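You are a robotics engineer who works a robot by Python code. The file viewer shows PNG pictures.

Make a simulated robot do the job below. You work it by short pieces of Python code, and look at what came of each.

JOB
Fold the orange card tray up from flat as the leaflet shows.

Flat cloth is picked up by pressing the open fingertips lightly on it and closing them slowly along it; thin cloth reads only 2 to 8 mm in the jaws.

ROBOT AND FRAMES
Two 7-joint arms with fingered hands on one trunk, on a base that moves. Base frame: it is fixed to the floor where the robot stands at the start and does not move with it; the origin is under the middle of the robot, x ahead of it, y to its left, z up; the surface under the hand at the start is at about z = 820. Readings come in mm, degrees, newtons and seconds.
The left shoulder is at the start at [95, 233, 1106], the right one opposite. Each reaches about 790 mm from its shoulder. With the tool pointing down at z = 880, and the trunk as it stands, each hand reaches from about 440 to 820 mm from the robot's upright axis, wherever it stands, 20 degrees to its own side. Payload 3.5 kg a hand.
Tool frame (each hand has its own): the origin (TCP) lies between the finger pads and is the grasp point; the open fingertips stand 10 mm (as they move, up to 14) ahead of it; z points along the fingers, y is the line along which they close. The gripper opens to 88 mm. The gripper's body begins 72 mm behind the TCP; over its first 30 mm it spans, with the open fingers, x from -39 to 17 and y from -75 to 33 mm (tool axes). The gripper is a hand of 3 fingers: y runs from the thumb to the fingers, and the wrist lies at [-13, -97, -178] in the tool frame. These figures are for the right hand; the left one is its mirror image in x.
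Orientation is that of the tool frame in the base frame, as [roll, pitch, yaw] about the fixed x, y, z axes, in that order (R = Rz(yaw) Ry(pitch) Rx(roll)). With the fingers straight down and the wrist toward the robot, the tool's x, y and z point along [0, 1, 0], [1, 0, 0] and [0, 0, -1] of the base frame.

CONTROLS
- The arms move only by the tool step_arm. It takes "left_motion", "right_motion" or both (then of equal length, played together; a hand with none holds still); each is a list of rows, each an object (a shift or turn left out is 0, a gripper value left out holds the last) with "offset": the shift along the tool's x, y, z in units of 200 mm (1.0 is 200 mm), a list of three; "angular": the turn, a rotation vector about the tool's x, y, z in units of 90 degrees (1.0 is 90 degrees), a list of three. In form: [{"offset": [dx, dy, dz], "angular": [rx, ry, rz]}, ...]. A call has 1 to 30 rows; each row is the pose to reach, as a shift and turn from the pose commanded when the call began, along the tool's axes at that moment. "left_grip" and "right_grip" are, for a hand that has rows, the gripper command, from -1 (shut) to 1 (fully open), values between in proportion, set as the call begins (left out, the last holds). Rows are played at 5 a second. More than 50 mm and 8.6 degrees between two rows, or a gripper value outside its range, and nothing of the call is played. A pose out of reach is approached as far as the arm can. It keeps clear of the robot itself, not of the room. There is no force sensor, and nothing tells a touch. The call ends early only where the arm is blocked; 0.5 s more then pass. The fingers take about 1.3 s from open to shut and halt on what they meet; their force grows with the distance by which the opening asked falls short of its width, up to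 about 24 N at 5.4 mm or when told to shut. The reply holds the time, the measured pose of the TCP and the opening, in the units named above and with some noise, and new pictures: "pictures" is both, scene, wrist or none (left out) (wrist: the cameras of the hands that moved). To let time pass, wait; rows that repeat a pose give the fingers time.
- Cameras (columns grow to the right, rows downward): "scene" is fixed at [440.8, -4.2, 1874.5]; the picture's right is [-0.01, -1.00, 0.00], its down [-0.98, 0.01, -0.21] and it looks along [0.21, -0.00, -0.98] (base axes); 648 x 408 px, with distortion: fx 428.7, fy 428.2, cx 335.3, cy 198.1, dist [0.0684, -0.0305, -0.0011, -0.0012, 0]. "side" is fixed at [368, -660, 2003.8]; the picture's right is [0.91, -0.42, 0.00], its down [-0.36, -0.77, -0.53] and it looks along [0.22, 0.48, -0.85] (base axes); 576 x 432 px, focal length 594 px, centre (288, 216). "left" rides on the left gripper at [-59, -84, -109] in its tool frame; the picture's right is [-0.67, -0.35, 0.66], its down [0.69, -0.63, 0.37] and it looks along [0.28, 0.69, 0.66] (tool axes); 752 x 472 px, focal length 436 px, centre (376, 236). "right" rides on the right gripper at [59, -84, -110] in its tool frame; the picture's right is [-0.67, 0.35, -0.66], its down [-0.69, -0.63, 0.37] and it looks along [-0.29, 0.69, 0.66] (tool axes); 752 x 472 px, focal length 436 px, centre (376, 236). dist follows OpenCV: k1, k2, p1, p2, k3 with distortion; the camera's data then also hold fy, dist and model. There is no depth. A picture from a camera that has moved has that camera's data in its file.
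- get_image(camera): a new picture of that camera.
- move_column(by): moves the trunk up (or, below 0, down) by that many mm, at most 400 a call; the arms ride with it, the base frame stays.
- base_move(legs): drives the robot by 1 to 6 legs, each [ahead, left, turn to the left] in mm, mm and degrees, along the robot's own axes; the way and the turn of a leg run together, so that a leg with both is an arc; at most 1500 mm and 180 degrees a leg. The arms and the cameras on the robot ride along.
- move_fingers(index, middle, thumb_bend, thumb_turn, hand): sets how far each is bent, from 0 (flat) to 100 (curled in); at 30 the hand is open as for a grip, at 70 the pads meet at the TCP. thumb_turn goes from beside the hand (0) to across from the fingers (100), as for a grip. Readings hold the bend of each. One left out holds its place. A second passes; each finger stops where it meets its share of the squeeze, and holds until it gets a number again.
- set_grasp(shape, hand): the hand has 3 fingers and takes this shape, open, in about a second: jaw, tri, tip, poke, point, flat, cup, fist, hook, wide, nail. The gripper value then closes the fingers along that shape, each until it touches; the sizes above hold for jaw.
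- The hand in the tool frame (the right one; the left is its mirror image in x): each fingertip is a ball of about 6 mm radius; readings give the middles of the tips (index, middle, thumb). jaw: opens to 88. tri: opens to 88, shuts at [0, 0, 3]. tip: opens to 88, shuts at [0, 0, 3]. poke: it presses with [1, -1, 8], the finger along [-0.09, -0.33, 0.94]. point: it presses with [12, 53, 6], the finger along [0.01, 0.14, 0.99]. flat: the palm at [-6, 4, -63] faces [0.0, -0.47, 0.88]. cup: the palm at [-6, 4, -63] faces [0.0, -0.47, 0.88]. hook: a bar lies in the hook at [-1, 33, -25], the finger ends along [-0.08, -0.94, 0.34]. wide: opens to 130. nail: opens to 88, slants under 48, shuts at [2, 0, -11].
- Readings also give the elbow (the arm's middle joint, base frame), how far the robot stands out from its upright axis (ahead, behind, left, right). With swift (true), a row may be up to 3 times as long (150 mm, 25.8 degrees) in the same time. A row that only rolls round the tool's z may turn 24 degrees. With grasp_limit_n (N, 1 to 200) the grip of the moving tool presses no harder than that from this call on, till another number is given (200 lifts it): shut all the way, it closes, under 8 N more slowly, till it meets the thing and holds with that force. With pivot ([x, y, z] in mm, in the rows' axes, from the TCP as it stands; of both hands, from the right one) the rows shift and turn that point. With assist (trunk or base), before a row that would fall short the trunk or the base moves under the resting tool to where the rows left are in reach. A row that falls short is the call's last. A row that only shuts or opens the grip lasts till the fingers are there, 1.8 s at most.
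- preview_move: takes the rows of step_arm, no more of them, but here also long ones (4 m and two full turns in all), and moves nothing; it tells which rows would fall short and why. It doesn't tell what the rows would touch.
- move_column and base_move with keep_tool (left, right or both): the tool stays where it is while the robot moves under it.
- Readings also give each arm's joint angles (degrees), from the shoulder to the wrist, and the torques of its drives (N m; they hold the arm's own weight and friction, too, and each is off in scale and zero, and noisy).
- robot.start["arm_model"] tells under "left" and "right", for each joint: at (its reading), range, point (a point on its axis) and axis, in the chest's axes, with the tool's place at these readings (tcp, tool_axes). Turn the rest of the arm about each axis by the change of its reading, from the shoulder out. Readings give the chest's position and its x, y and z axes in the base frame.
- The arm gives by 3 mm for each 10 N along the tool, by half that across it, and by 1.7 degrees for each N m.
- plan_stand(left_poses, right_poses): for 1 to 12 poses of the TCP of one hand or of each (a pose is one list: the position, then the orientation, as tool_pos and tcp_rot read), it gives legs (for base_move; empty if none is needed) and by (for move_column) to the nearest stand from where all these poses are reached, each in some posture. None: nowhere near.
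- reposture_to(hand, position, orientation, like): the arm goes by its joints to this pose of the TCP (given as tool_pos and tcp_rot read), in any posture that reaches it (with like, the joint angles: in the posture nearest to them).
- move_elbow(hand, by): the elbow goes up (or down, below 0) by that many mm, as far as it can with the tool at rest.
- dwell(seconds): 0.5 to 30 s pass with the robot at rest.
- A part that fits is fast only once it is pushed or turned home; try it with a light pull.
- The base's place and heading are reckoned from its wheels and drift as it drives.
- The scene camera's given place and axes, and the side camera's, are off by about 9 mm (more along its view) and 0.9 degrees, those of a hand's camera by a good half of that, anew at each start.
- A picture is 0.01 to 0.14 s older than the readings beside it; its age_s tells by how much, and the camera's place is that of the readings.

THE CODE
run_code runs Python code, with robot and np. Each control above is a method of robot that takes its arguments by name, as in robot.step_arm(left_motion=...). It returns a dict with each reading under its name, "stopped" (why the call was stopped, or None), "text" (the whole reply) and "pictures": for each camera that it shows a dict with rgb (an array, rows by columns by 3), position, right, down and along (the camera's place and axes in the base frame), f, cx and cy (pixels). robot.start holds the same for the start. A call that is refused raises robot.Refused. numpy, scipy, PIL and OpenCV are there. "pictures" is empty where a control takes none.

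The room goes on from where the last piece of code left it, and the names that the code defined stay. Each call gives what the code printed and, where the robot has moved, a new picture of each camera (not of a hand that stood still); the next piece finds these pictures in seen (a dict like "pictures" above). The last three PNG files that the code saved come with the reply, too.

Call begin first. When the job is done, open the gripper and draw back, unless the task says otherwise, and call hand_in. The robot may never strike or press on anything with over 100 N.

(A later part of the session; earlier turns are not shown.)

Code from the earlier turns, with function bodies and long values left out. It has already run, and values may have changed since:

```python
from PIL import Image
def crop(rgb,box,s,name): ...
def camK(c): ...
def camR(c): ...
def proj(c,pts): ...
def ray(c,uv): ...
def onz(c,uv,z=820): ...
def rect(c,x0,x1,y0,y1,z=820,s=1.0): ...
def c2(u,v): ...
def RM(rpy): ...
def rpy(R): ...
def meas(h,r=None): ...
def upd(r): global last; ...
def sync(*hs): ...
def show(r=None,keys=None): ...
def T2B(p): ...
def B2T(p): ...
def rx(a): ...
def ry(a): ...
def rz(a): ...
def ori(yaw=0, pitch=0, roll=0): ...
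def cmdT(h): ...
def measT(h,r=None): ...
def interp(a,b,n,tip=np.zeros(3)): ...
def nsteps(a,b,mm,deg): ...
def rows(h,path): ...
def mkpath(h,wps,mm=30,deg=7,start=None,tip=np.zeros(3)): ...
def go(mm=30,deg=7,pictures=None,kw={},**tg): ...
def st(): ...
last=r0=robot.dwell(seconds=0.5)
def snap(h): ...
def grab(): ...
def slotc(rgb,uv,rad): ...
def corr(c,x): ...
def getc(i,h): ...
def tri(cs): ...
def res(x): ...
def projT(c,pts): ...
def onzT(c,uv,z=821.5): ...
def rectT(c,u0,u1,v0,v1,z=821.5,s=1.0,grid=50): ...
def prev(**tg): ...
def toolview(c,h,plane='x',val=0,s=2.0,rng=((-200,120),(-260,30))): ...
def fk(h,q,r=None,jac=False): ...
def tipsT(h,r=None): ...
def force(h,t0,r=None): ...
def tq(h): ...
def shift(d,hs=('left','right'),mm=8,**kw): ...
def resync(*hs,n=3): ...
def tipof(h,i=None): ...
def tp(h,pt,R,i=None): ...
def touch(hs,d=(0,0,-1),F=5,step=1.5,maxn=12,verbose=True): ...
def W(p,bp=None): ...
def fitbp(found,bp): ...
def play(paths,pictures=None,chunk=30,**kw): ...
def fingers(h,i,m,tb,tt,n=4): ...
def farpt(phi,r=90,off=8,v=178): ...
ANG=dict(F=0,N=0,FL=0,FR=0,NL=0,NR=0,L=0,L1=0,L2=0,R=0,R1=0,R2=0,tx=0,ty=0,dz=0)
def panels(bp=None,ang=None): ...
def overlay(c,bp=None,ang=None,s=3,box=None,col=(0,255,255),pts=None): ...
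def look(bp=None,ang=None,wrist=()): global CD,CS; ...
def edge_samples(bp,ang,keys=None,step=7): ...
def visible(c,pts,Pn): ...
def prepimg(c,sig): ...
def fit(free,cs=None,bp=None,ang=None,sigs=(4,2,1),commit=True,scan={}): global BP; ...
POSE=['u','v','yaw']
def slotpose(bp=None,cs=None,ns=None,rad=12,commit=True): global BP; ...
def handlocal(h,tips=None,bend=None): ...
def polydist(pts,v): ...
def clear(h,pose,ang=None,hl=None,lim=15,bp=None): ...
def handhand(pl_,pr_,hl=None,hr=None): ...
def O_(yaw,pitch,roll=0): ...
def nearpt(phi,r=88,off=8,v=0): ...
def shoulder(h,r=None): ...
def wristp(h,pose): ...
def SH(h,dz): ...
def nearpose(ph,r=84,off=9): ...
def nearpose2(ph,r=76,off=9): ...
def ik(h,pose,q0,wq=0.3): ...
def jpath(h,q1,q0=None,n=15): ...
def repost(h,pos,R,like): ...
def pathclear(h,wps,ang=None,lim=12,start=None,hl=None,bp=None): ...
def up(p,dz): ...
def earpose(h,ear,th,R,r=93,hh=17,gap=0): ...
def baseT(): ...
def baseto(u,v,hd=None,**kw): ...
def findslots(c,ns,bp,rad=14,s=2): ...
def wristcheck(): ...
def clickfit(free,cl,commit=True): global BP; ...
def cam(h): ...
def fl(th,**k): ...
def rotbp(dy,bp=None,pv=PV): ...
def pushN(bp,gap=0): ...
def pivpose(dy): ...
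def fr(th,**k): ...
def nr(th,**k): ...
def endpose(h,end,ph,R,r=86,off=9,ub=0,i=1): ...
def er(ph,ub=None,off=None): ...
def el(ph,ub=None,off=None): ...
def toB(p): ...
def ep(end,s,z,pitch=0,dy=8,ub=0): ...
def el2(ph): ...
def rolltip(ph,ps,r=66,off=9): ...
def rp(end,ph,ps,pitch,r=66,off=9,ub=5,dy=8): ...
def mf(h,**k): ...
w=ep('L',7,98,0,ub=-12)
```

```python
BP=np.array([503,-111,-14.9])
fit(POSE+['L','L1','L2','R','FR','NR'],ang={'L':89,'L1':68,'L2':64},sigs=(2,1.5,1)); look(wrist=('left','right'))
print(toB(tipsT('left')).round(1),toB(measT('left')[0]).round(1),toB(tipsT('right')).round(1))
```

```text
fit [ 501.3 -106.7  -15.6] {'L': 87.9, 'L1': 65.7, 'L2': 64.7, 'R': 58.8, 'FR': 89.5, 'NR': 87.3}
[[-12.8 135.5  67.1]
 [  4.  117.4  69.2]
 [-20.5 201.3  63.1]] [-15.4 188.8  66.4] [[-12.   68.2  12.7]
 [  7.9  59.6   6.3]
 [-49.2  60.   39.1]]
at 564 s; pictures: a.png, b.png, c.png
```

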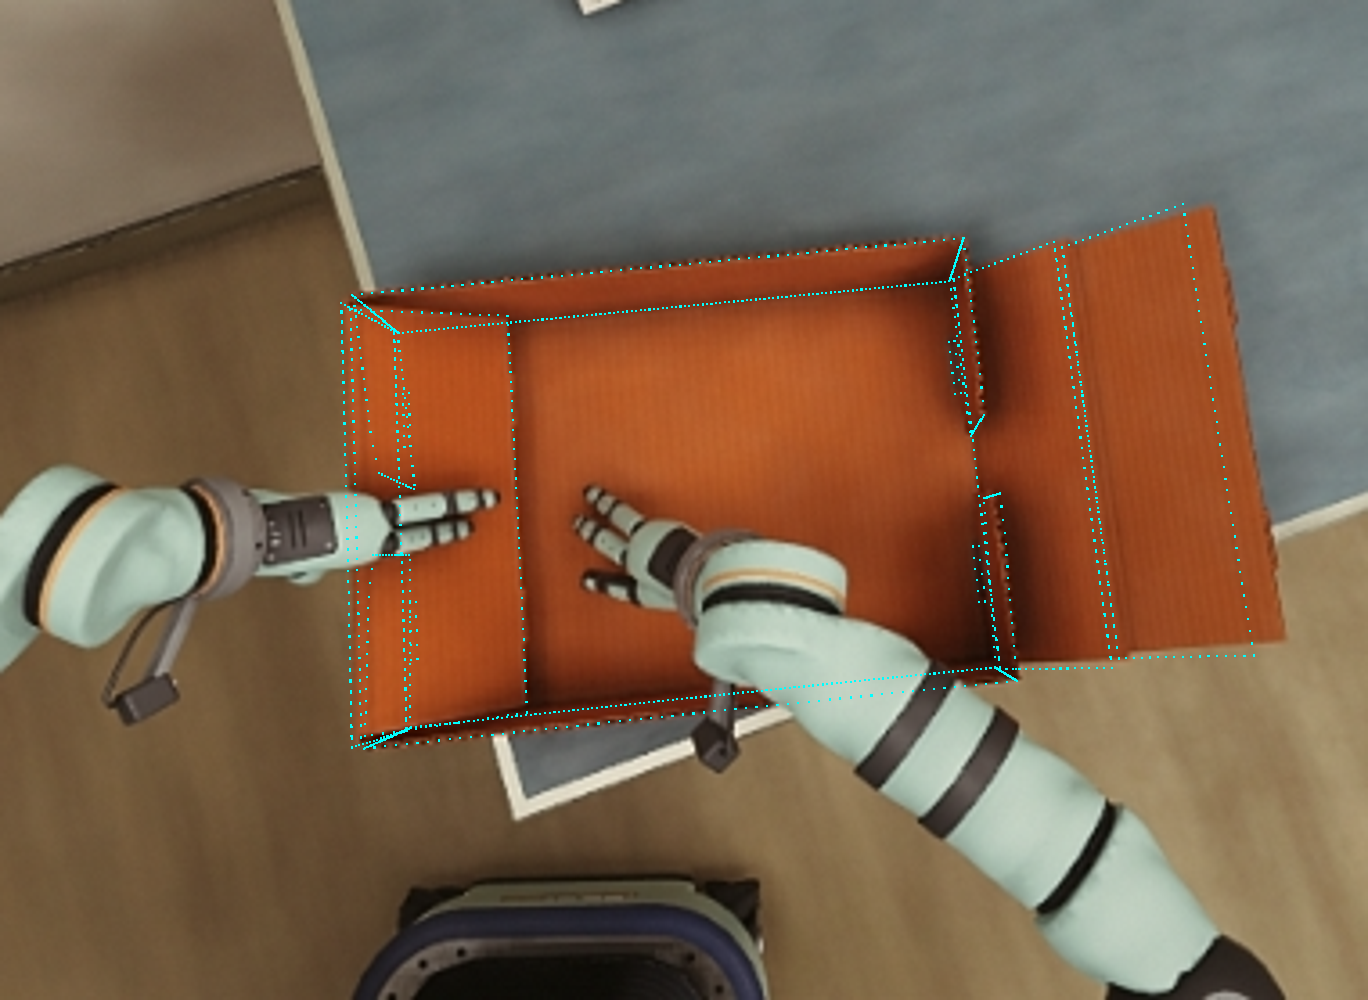

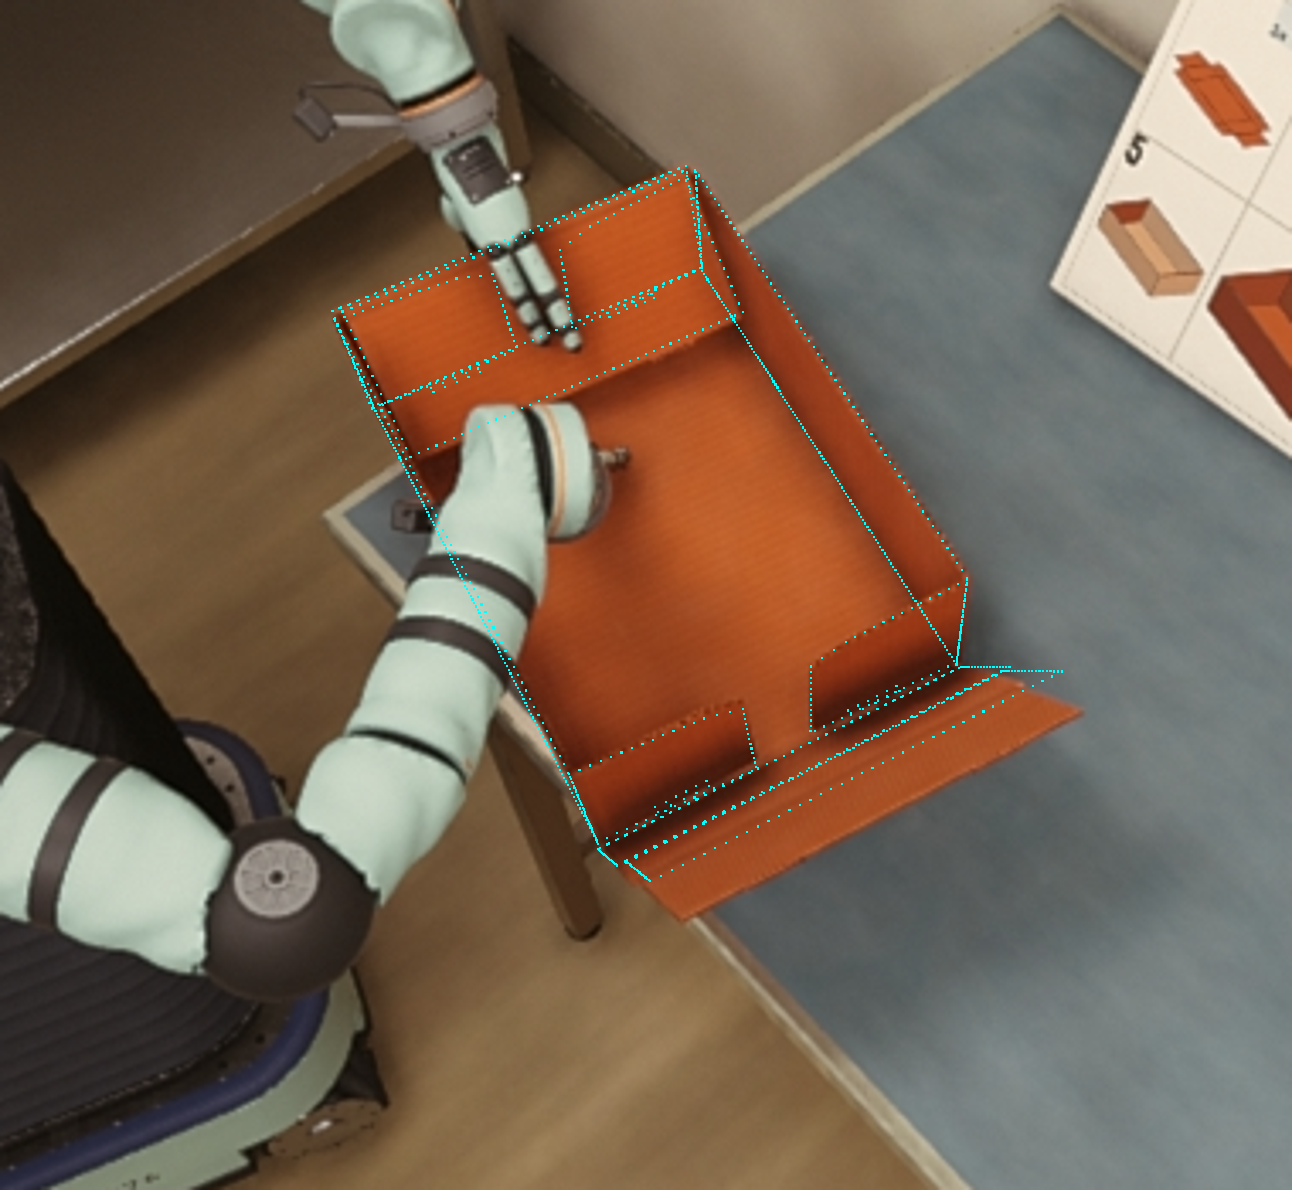

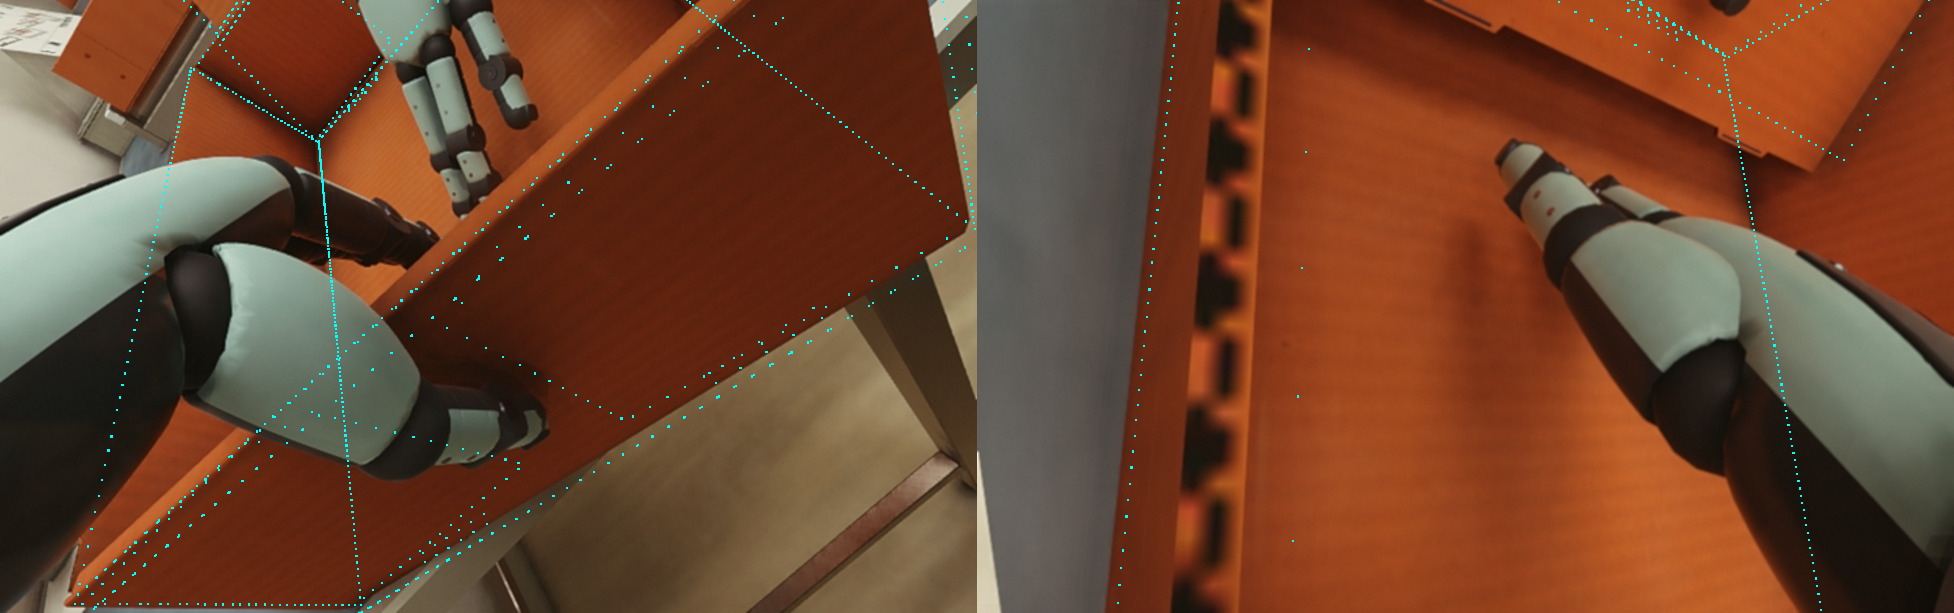

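```python
ANG['R']=52
mf('left',index=38,middle=38)
upd(robot.dwell(seconds=0.6)); print(last['left_bend'],toB(tipsT('left')).round().tolist())
shift([0,0,-8],['left'],mm=4)
mf('left',index=48,middle=48)
upd(robot.dwell(seconds=0.6)); print(last['left_bend'],toB(tipsT('left')).round().tolist())
fit(POSE+['L','L1','L2'],ang={'L':88,'L1':80,'L2':78},sigs=(2,1.2)); look(wrist=('left','right')); st()
```

```text
left {'index': 38, 'middle': 38} [33.0, 29.0, 66.0, 99.0] [[-5.0, 48.0, 3.0], [10.0, 51.0, 5.0], [-3.0, -13.0, 3.0]] B [[-13.0, 140.0, 63.0], [2.0, 139.0, 62.0], [-20.0, 200.0, 63.0]]
[39.0, 40.0, 52.0, 99.0] [[-13.0, 149.0, 61.0], [0.0, 151.0, 63.0], [-19.0, 202.0, 63.0]]
left {'index': 48, 'middle': 48} [41.0, 53.0, 61.0, 99.0] [[-5.0, 37.0, 4.0], [8.0, 25.0, 2.0], [-2.0, -14.0, 2.0]] B [[-15.0, 151.0, 54.0], [-4.0, 165.0, 56.0], [-20.0, 202.0, 56.0]]
[41.0, 54.0, 61.0, 99.0] [[-15.0, 151.0, 54.0], [-4.0, 165.0, 56.0], [-20.0, 202.0, 56.0]]
fit [ 502.5 -101.5  -15.2] {'L': 87.6, 'L1': 69.3, 'L2': 81.5}
t 568.9 base [-80.6, 231.7, 0.2] trunk [-186.0, 268.0] chest [  35.  239. 1105.]
left T [536.9  79.1 879.9] err [ 1.1 -0.8  0.4] [0.1 0.2 0.1] q [107.8, 45.3, -105.4, 85.0, -57.5, 37.0, 131.6] elb [ 471.  422. 1174.] bend [41.0, 54.0, 61.0, 99.0]
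right T [444.6 -95.6 830. ] err [1.1 1.1 6.2] [ 1.  -2.1  0.1] q [67.8, 58.5, -57.9, 98.5, 100.4, -75.5, 16.2] elb [ 146. -261. 1045.] bend [0.0, 0.0, 70.0, 0.0]
at 569 s; pictures: scene, left, side, a.png, b.png, c.png
```

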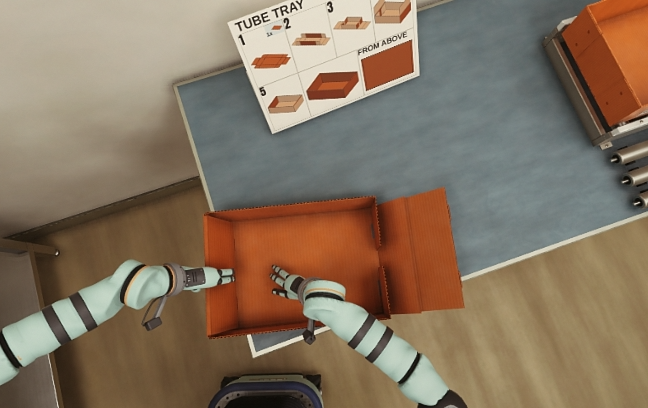

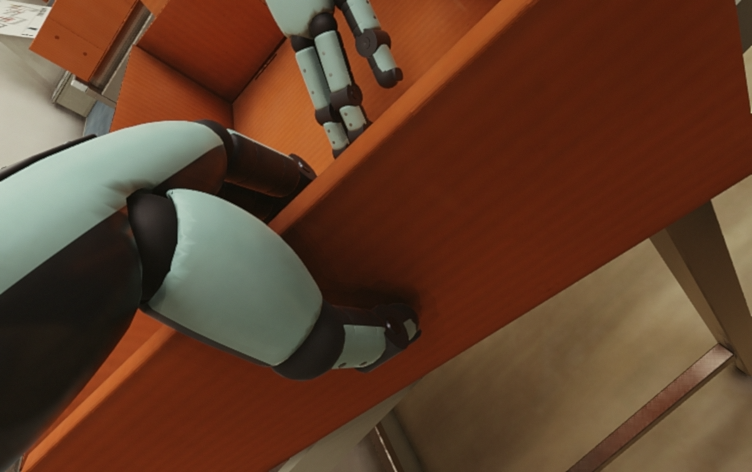

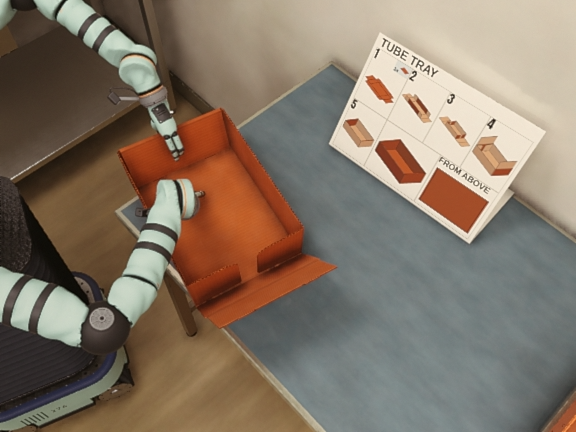

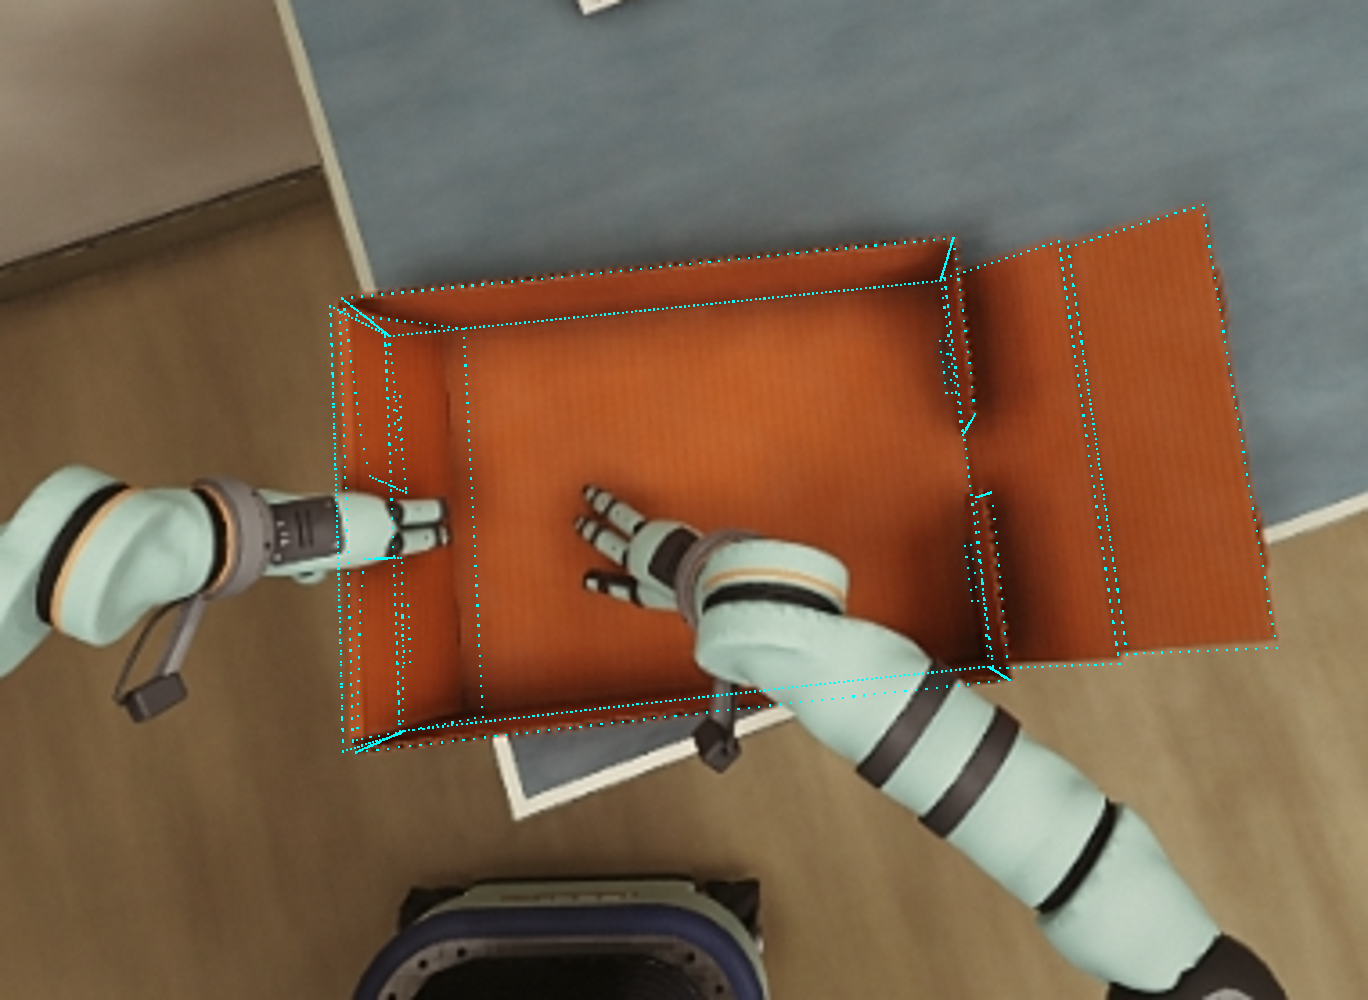

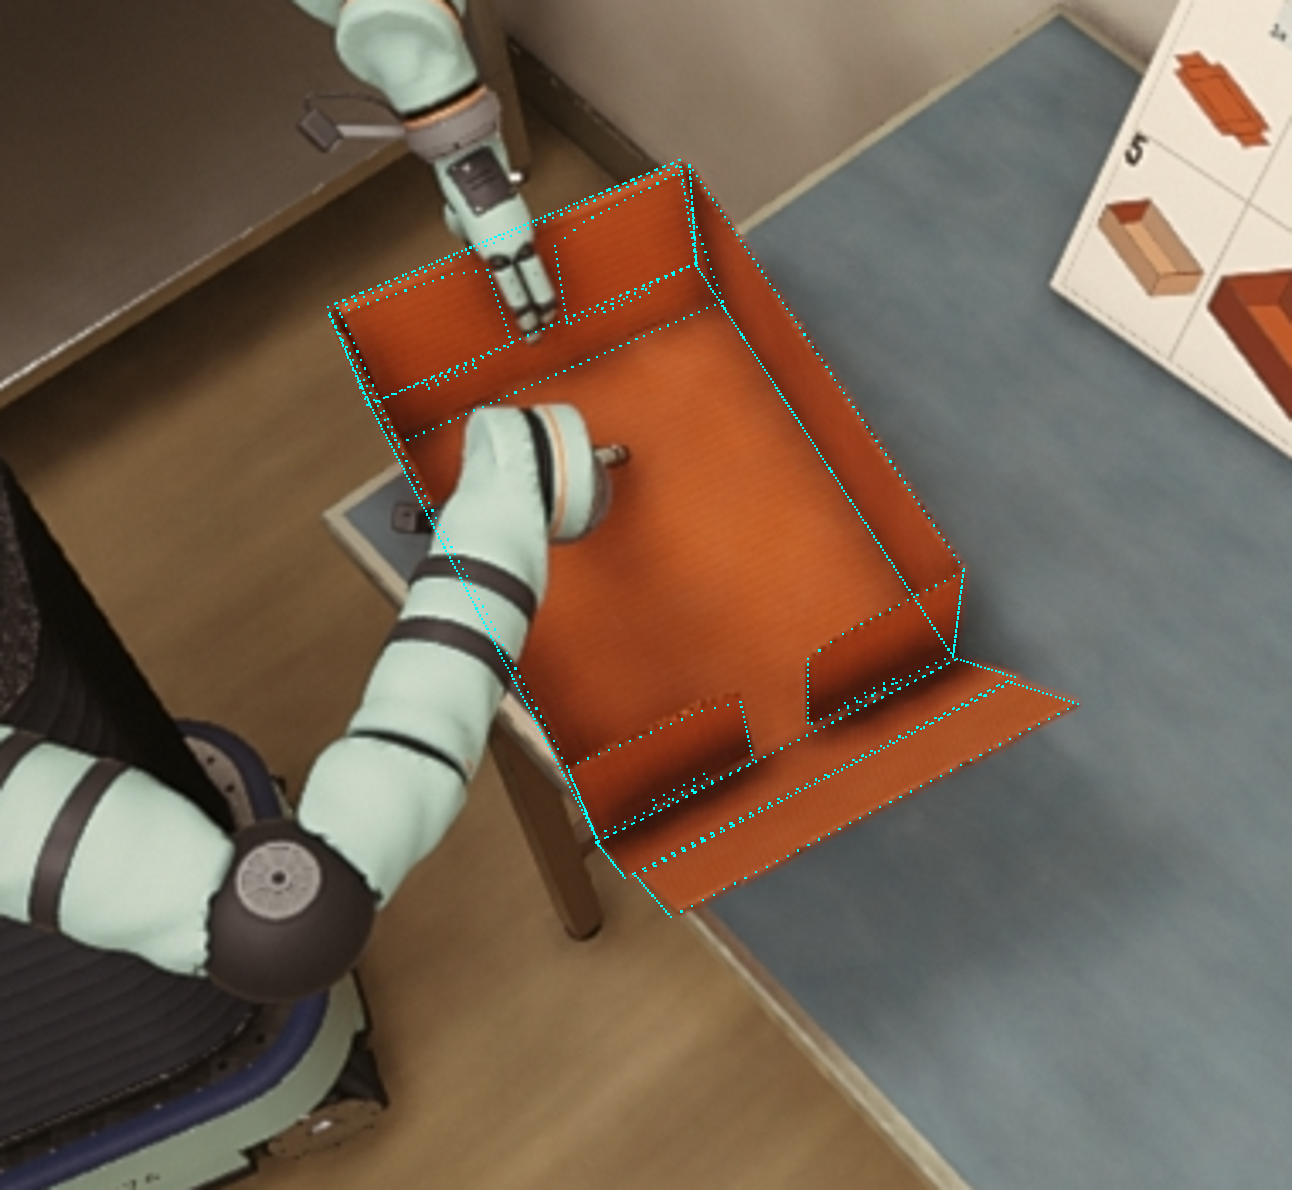

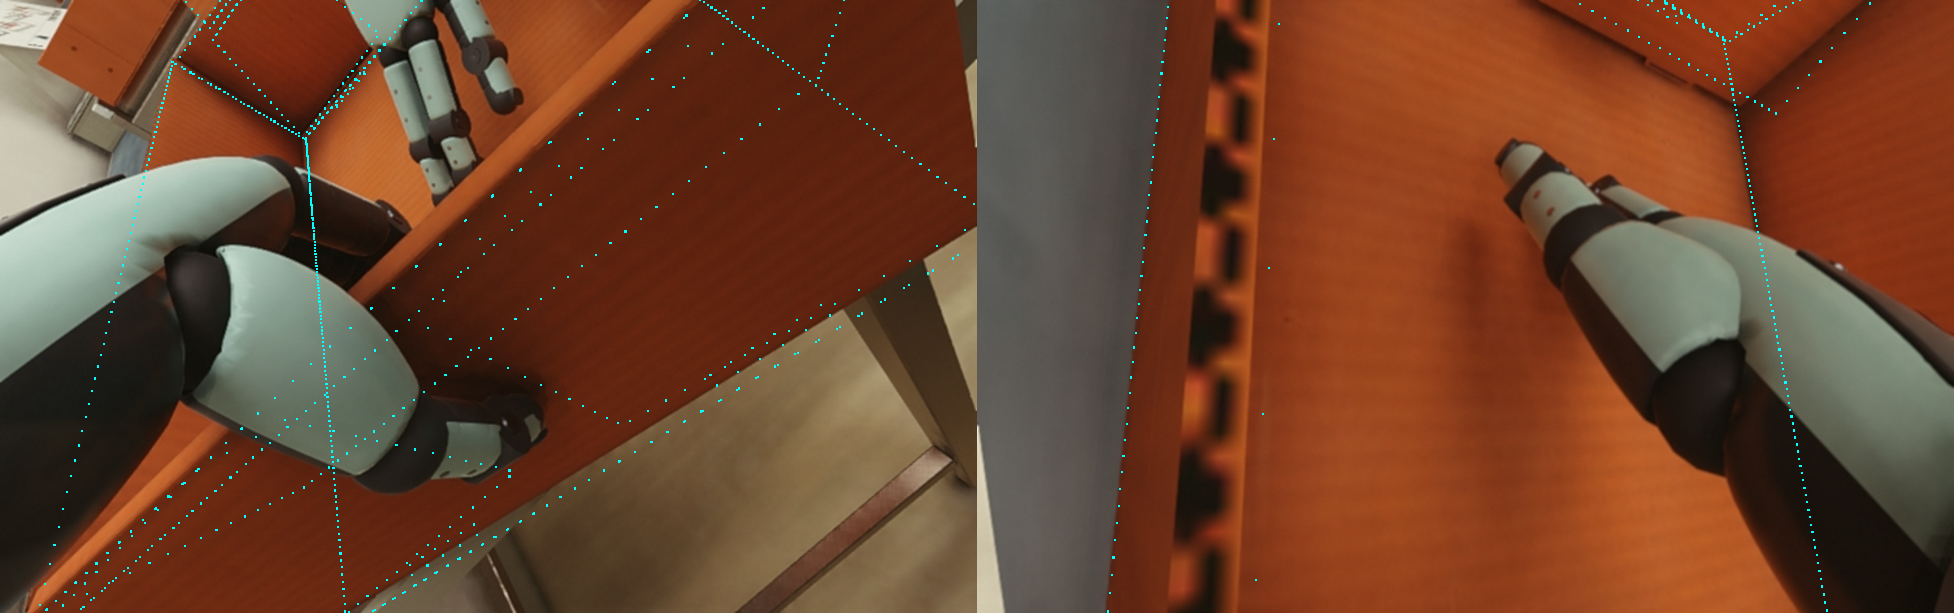

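```python
def zoom(h,box,s,name):
    c=snap(h); im=Image.fromarray(c['rgb']).crop(box); im.resize((int(im.width*s),int(im.height*s)),Image.BICUBIC).save(name)
shift([0,0,-4],['left'],mm=4)
mf('left',index=58,middle=58)
upd(robot.dwell(seconds=0.6)); print(last['left_bend'],toB(tipsT('left')).round().tolist())
zoom('right',(380,0,752,140),3.5,'a.png')
mf('left',index=70,middle=70,thumb_bend=68)
upd(robot.dwell(seconds=0.8)); print(last['left_bend'],toB(tipsT('left')).round(1).tolist(),last['left_opening'])
zoom('right',(380,0,752,140),3.5,'b.png')
zoom('side',(100,90,260,220),7,'c.png')
st()
```

```text
left {'index': 58, 'middle': 58} [56.0, 56.0, 60.0, 98.0] [[-4.0, 20.0, 4.0], [9.0, 21.0, 4.0], [-6.0, -15.0, 2.0]] B [[-15.0, 162.0, 50.0], [-2.0, 163.0, 50.0], [-22.0, 196.0, 52.0]]
[56.0, 56.0, 60.0, 98.0] [[-15.0, 162.0, 50.0], [-2.0, 163.0, 50.0], [-22.0, 196.0, 52.0]]
left {'index': 70, 'middle': 70, 'thumb_bend': 68} [56.0, 56.0, 67.0, 99.0] [[-8.0, 18.0, 6.0], [10.0, 18.0, 6.0], [-4.0, -15.0, 3.0]] B [[-18.0, 163.0, 51.0], [0.0, 165.0, 51.0], [-19.0, 195.0, 53.0]]
[56.0, 56.0, 67.0, 99.0] [[-18.1, 162.9, 50.5], [-0.1, 164.6, 51.1], [-18.8, 195.4, 53.4]] 17.6
t 573.5 base [-80.6, 231.6, 0.2] trunk [-186.0, 268.0] chest [  34.  238. 1104.]
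left T [537.6  76.9 878.4] err [ 1.8 -3.   2.9] [-0.2 -0.1  0. ] q [107.5, 45.1, -105.1, 84.8, -57.4, 36.7, 131.3] elb [ 471.  421. 1174.] bend [56.0, 56.0, 67.0, 99.0]
right T [444.2 -96.9 830.7] err [ 0.7 -0.2  6.9] [ 1.  -1.9 -0.1] q [67.9, 58.4, -58.0, 98.2, 100.4, -75.7, 16.4] elb [ 146. -263. 1047.] bend [0.0, 0.0, 70.0, 0.0]
at 573 s; pictures: scene, left, side, a.png, b.png, c.png
```

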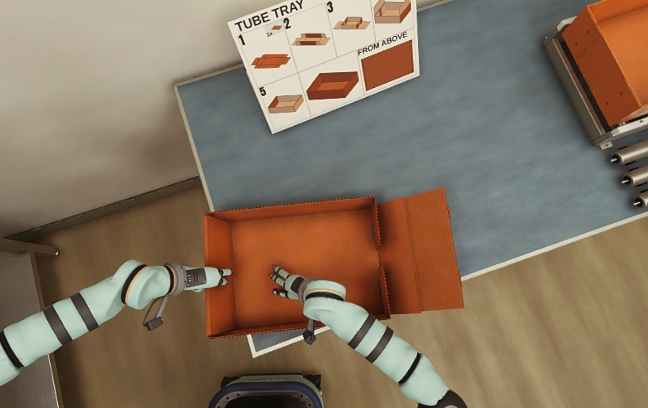

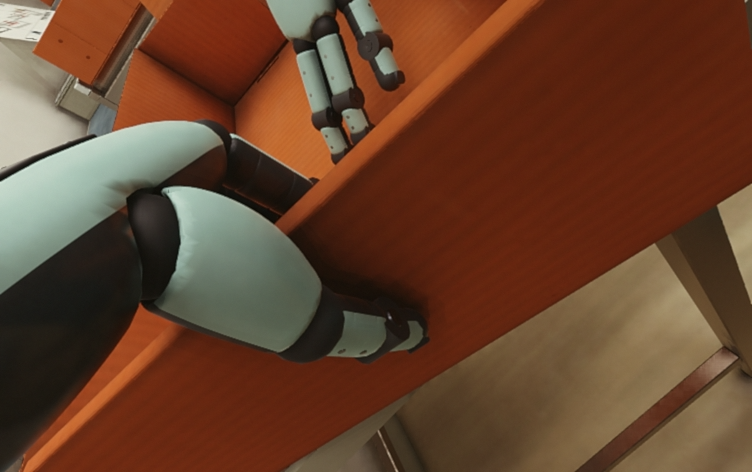

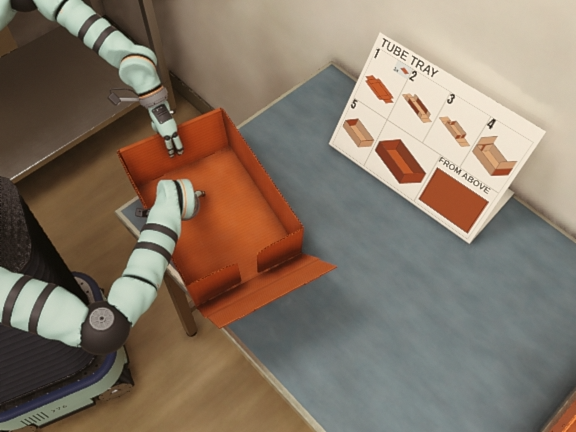

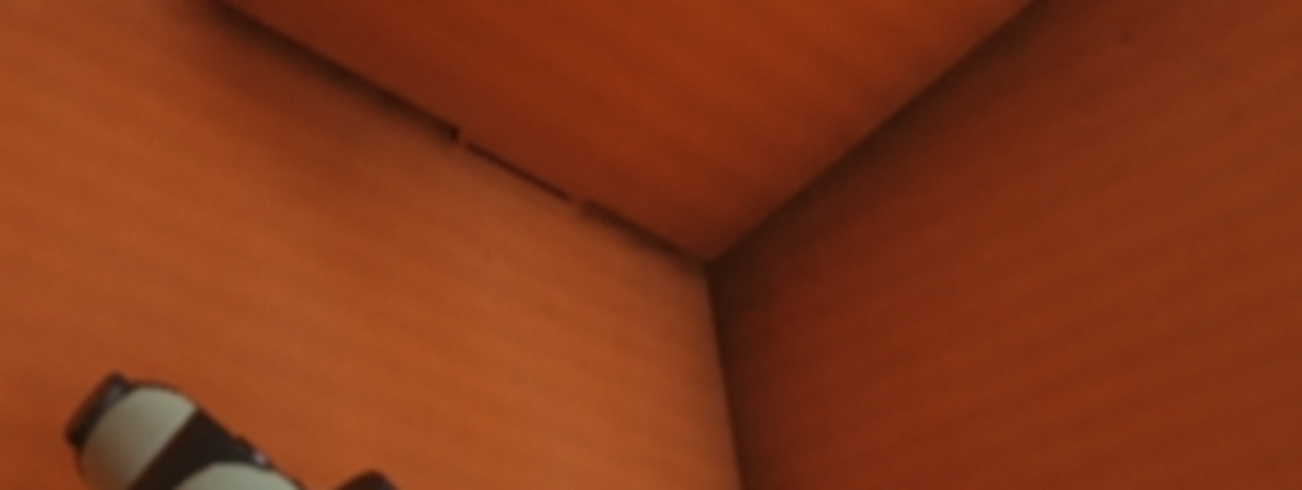

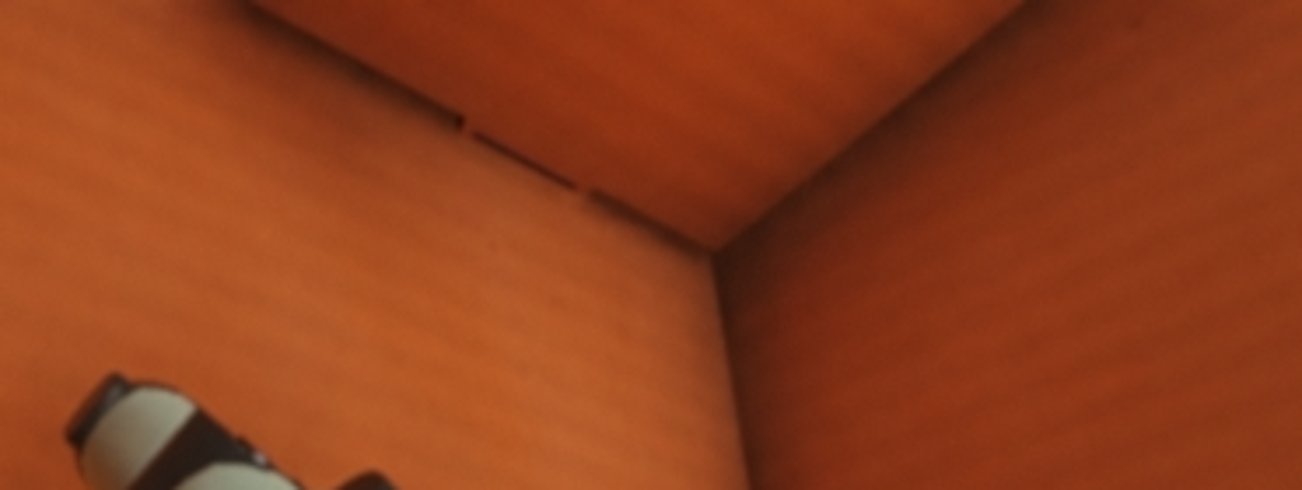

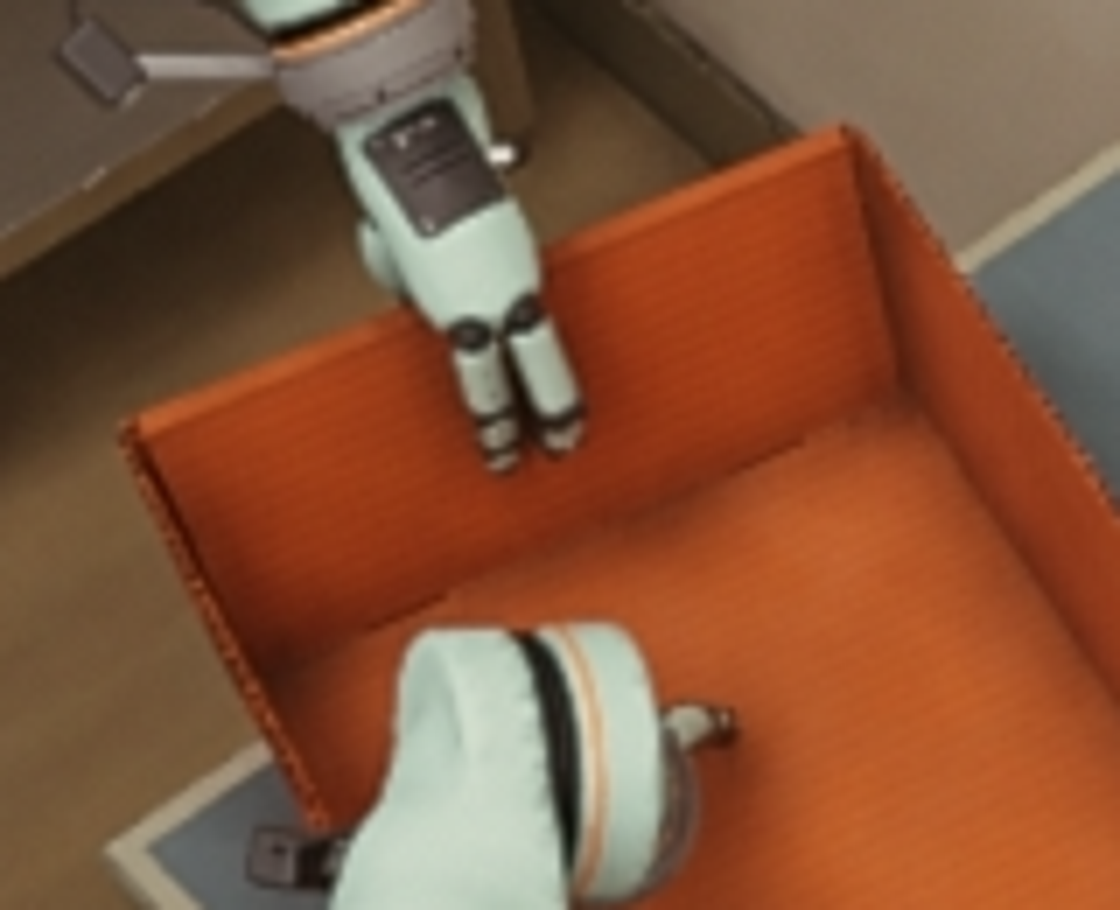

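```python
c=cmdT('left')
play({'left':[c]*6},left_grip=-1)
print(last['left_bend'],toB(tipsT('left')).round(1).tolist(),last['left_opening'])
zoom('right',(380,0,752,140),3.5,'a.png')
upd(robot.dwell(seconds=1)); print(last['left_bend'],toB(tipsT('left')).round(1).tolist(),last['left_opening'])
zoom('right',(380,0,752,140),3.5,'b.png')
zoom('side',(100,90,260,220),7,'c.png')
st()
```

```text
[59.0, 59.0, 68.0, 100.0] [[-18.0, 165.5, 50.6], [-3.6, 164.9, 52.2], [-18.2, 195.5, 52.7]] 4.8
[59.0, 59.0, 69.0, 100.0] [[-18.4, 165.7, 50.5], [-2.1, 165.5, 51.9], [-18.5, 195.8, 52.6]] 4.8
t 576.2 base [-80.6, 231.7, 0.2] trunk [-186.0, 268.0] chest [  34.  239. 1104.]
left T [535.5  76.8 878.4] err [-0.3 -3.   2.9] [-0.2  0.1 -0.2] q [107.3, 45.1, -105.0, 84.8, -57.3, 36.9, 131.0] elb [ 468.  420. 1172.] bend [59.0, 59.0, 69.0, 100.0]
right T [446.2 -96.5 829.9] err [2.7 0.3 6.1] [ 1.1 -1.9 -0.2] q [67.9, 58.4, -58.0, 98.2, 100.4, -75.6, 16.2] elb [ 146. -263. 1047.] bend [0.0, 0.0, 70.0, 0.0]
at 576 s; pictures: scene, left, side, a.png, b.png, c.png
```

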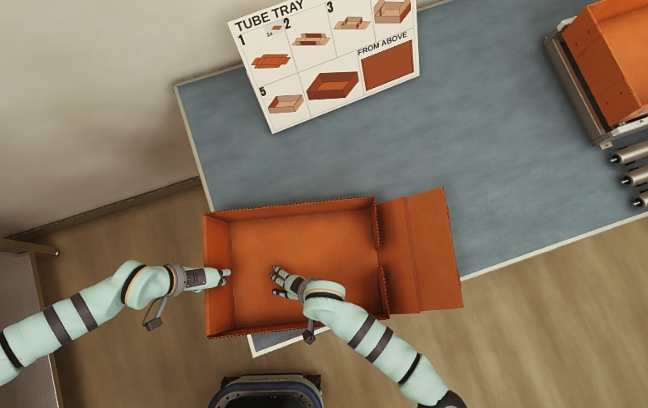

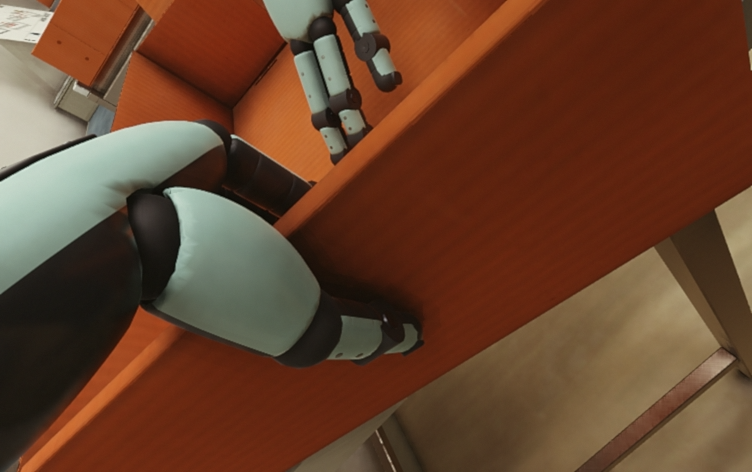

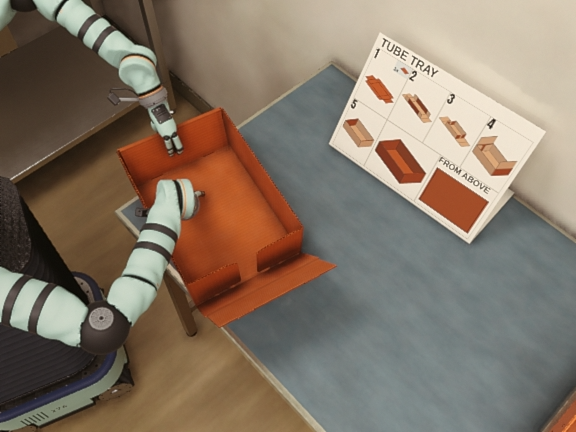

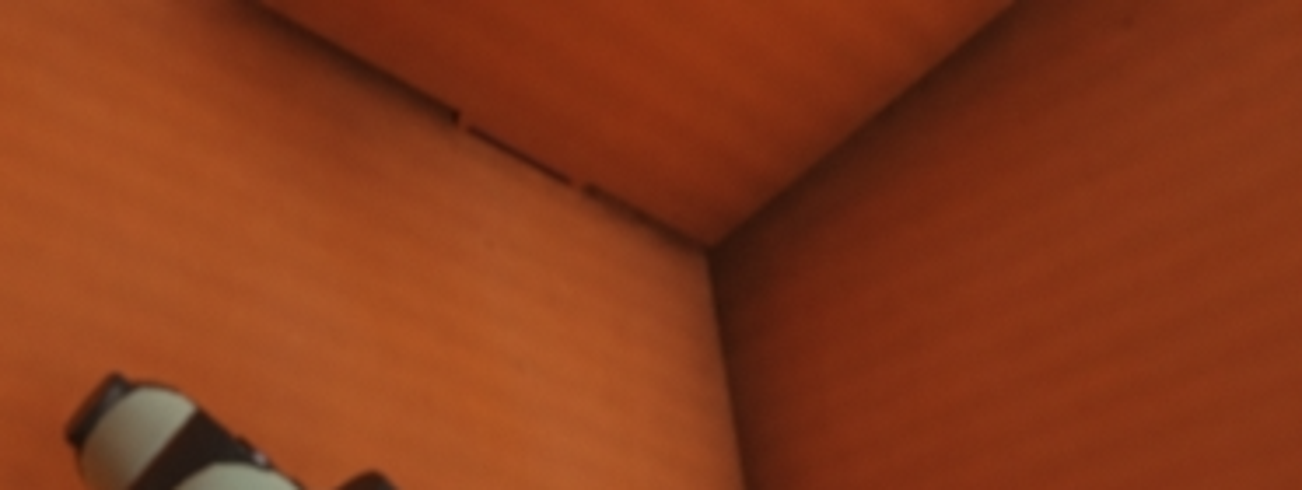

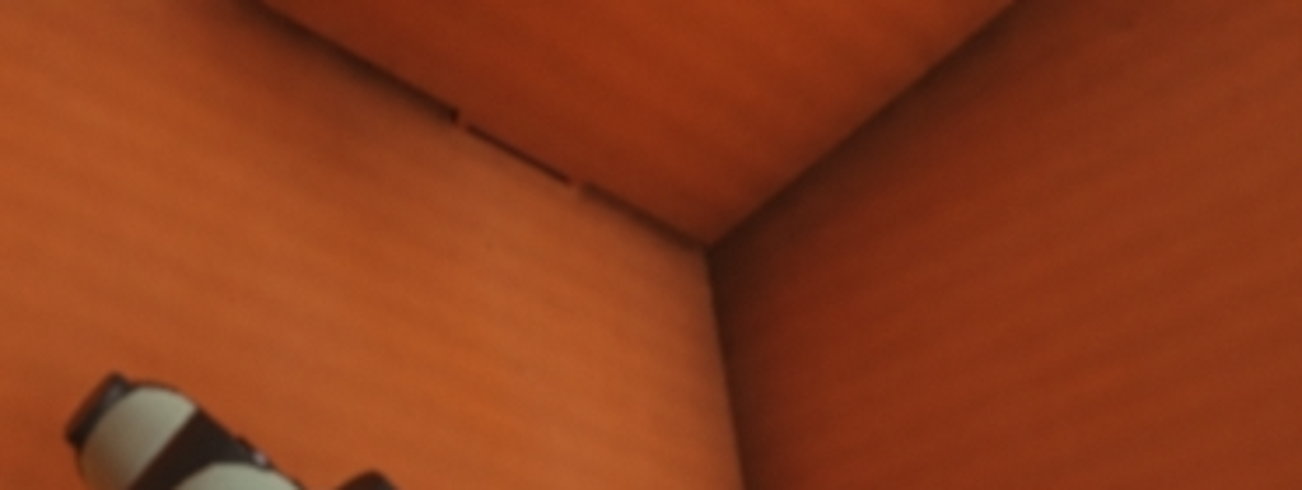

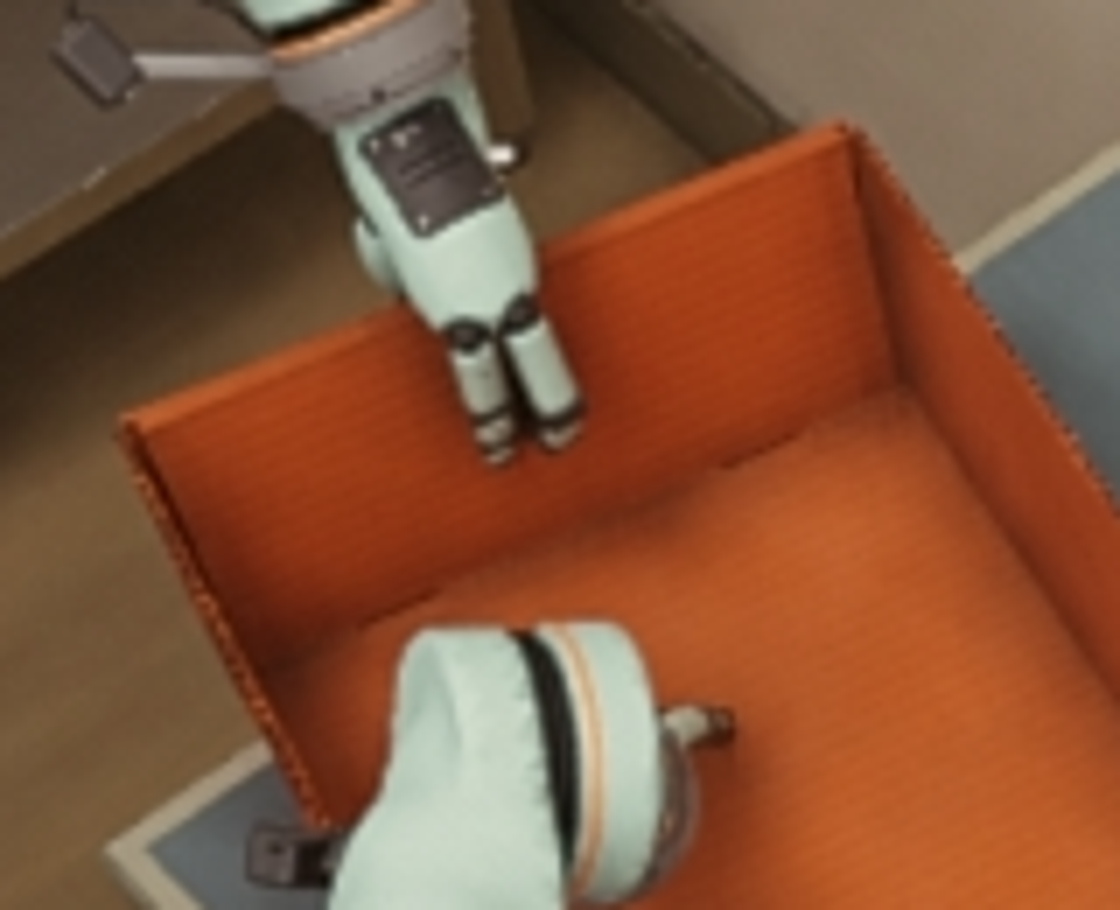

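```python
shift([0,0,3.5],['left'],mm=2)
upd(robot.dwell(seconds=0.5))
print(last['left_bend'],toB(tipsT('left')).round(1).tolist(),last['left_opening'])
ANG.update({'L':89,'L1':80,'L2':91})
fit(POSE,sigs=(1.5,1))
print(toB(tipsT('left')).round(1).tolist())
def push(v,z=15,u=-10,yaw=68,pitch=-10): return tp('right',W([u,v,z]),O_(yaw,pitch),1)
for v in (120,150,165,180):
    w=push(v); print(v,clear('right',w,lim=25),handhand(cmdT('left'),w),np.linalg.norm(wristp('right',w)-shoulder('right')).round(),toB(np.array(last['right_fingertips'])@w[1].T+w[0]).round().tolist())
print(prev(right=[up(cmdT('right'),15),push(120),push(180)]))
zoom('right',(380,0,752,140),3.5,'c.png'); look(); st()
```

```text
[60.0, 59.0, 69.0, 100.0] [[-17.8, 167.6, 50.7], [-1.5, 167.3, 52.1], [-18.2, 197.0, 54.0]] 4.7
fit [503.  -99.7 -15.2] {}
[[-17.7, 165.7, 50.7], [-1.5, 165.5, 52.1], [-18.1, 195.1, 54.0]]
120 {'fing:floor': 9, 'cam:N': 18, 'fing:table': 12} (42, 'fing', 'fing') 465.0 [[-31.0, 121.0, 21.0], [-10.0, 120.0, 15.0], [-65.0, 102.0, 46.0]]
150 {'fing:floor': 9, 'cam:N': 18, 'fing:L2': 15, 'fing:table': 12} (19, 'fing', 'fing') 467.0 [[-31.0, 151.0, 21.0], [-10.0, 150.0, 15.0], [-65.0, 132.0, 46.0]]
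165 {'fing:floor': 9, 'cam:N': 18, 'fing:NL': 14, 'fing:L': 21, 'thumb:L2': 23, 'fing:L2': 0, 'prox:L2': 22, 'fing:table': 12} (9, 'fing', 'fing') 468.0 [[-31.0, 166.0, 21.0], [-10.0, 165.0, 15.0], [-65.0, 147.0, 46.0]]
180 {'fing:floor': 9, 'cam:N': 18, 'thumb:NL': 19, 'fing:NL': -1, 'prox:NL': 16, 'fing:L': 6, 'prox:L': 23, 'thumb:L2': 9, 'fing:L2': -5, 'prox:L2': 7, 'fing:table': 18} (-3, 'fing', 'fing') 470.0 [[-31.0, 181.0, 21.0], [-10.0, 180.0, 15.0], [-65.0, 162.0, 46.0]]
['every row is in reach']
True
t 577.6 base [-80.6, 231.7, 0.2] trunk [-186.0, 268.0] chest [  36.  238. 1105.]
left T [536.6  78.5 878.6] err [ 0.8 -1.4 -0.4] [-0.2  0.2 -0.2] q [107.5, 45.2, -105.1, 84.9, -57.3, 37.0, 131.1] elb [ 466.  421. 1172.] bend [60.0, 59.0, 69.0, 100.0]
right T [446.5 -96.4 829.9] err [3.  0.4 6.1] [ 1.1 -2.  -0.1] q [67.8, 58.5, -57.9, 98.3, 100.4, -75.6, 16.3] elb [ 146. -263. 1047.] bend [0.0, 0.0, 70.0, 0.0]
at 578 s; pictures: scene, side, c.png, a.png, b.png
```

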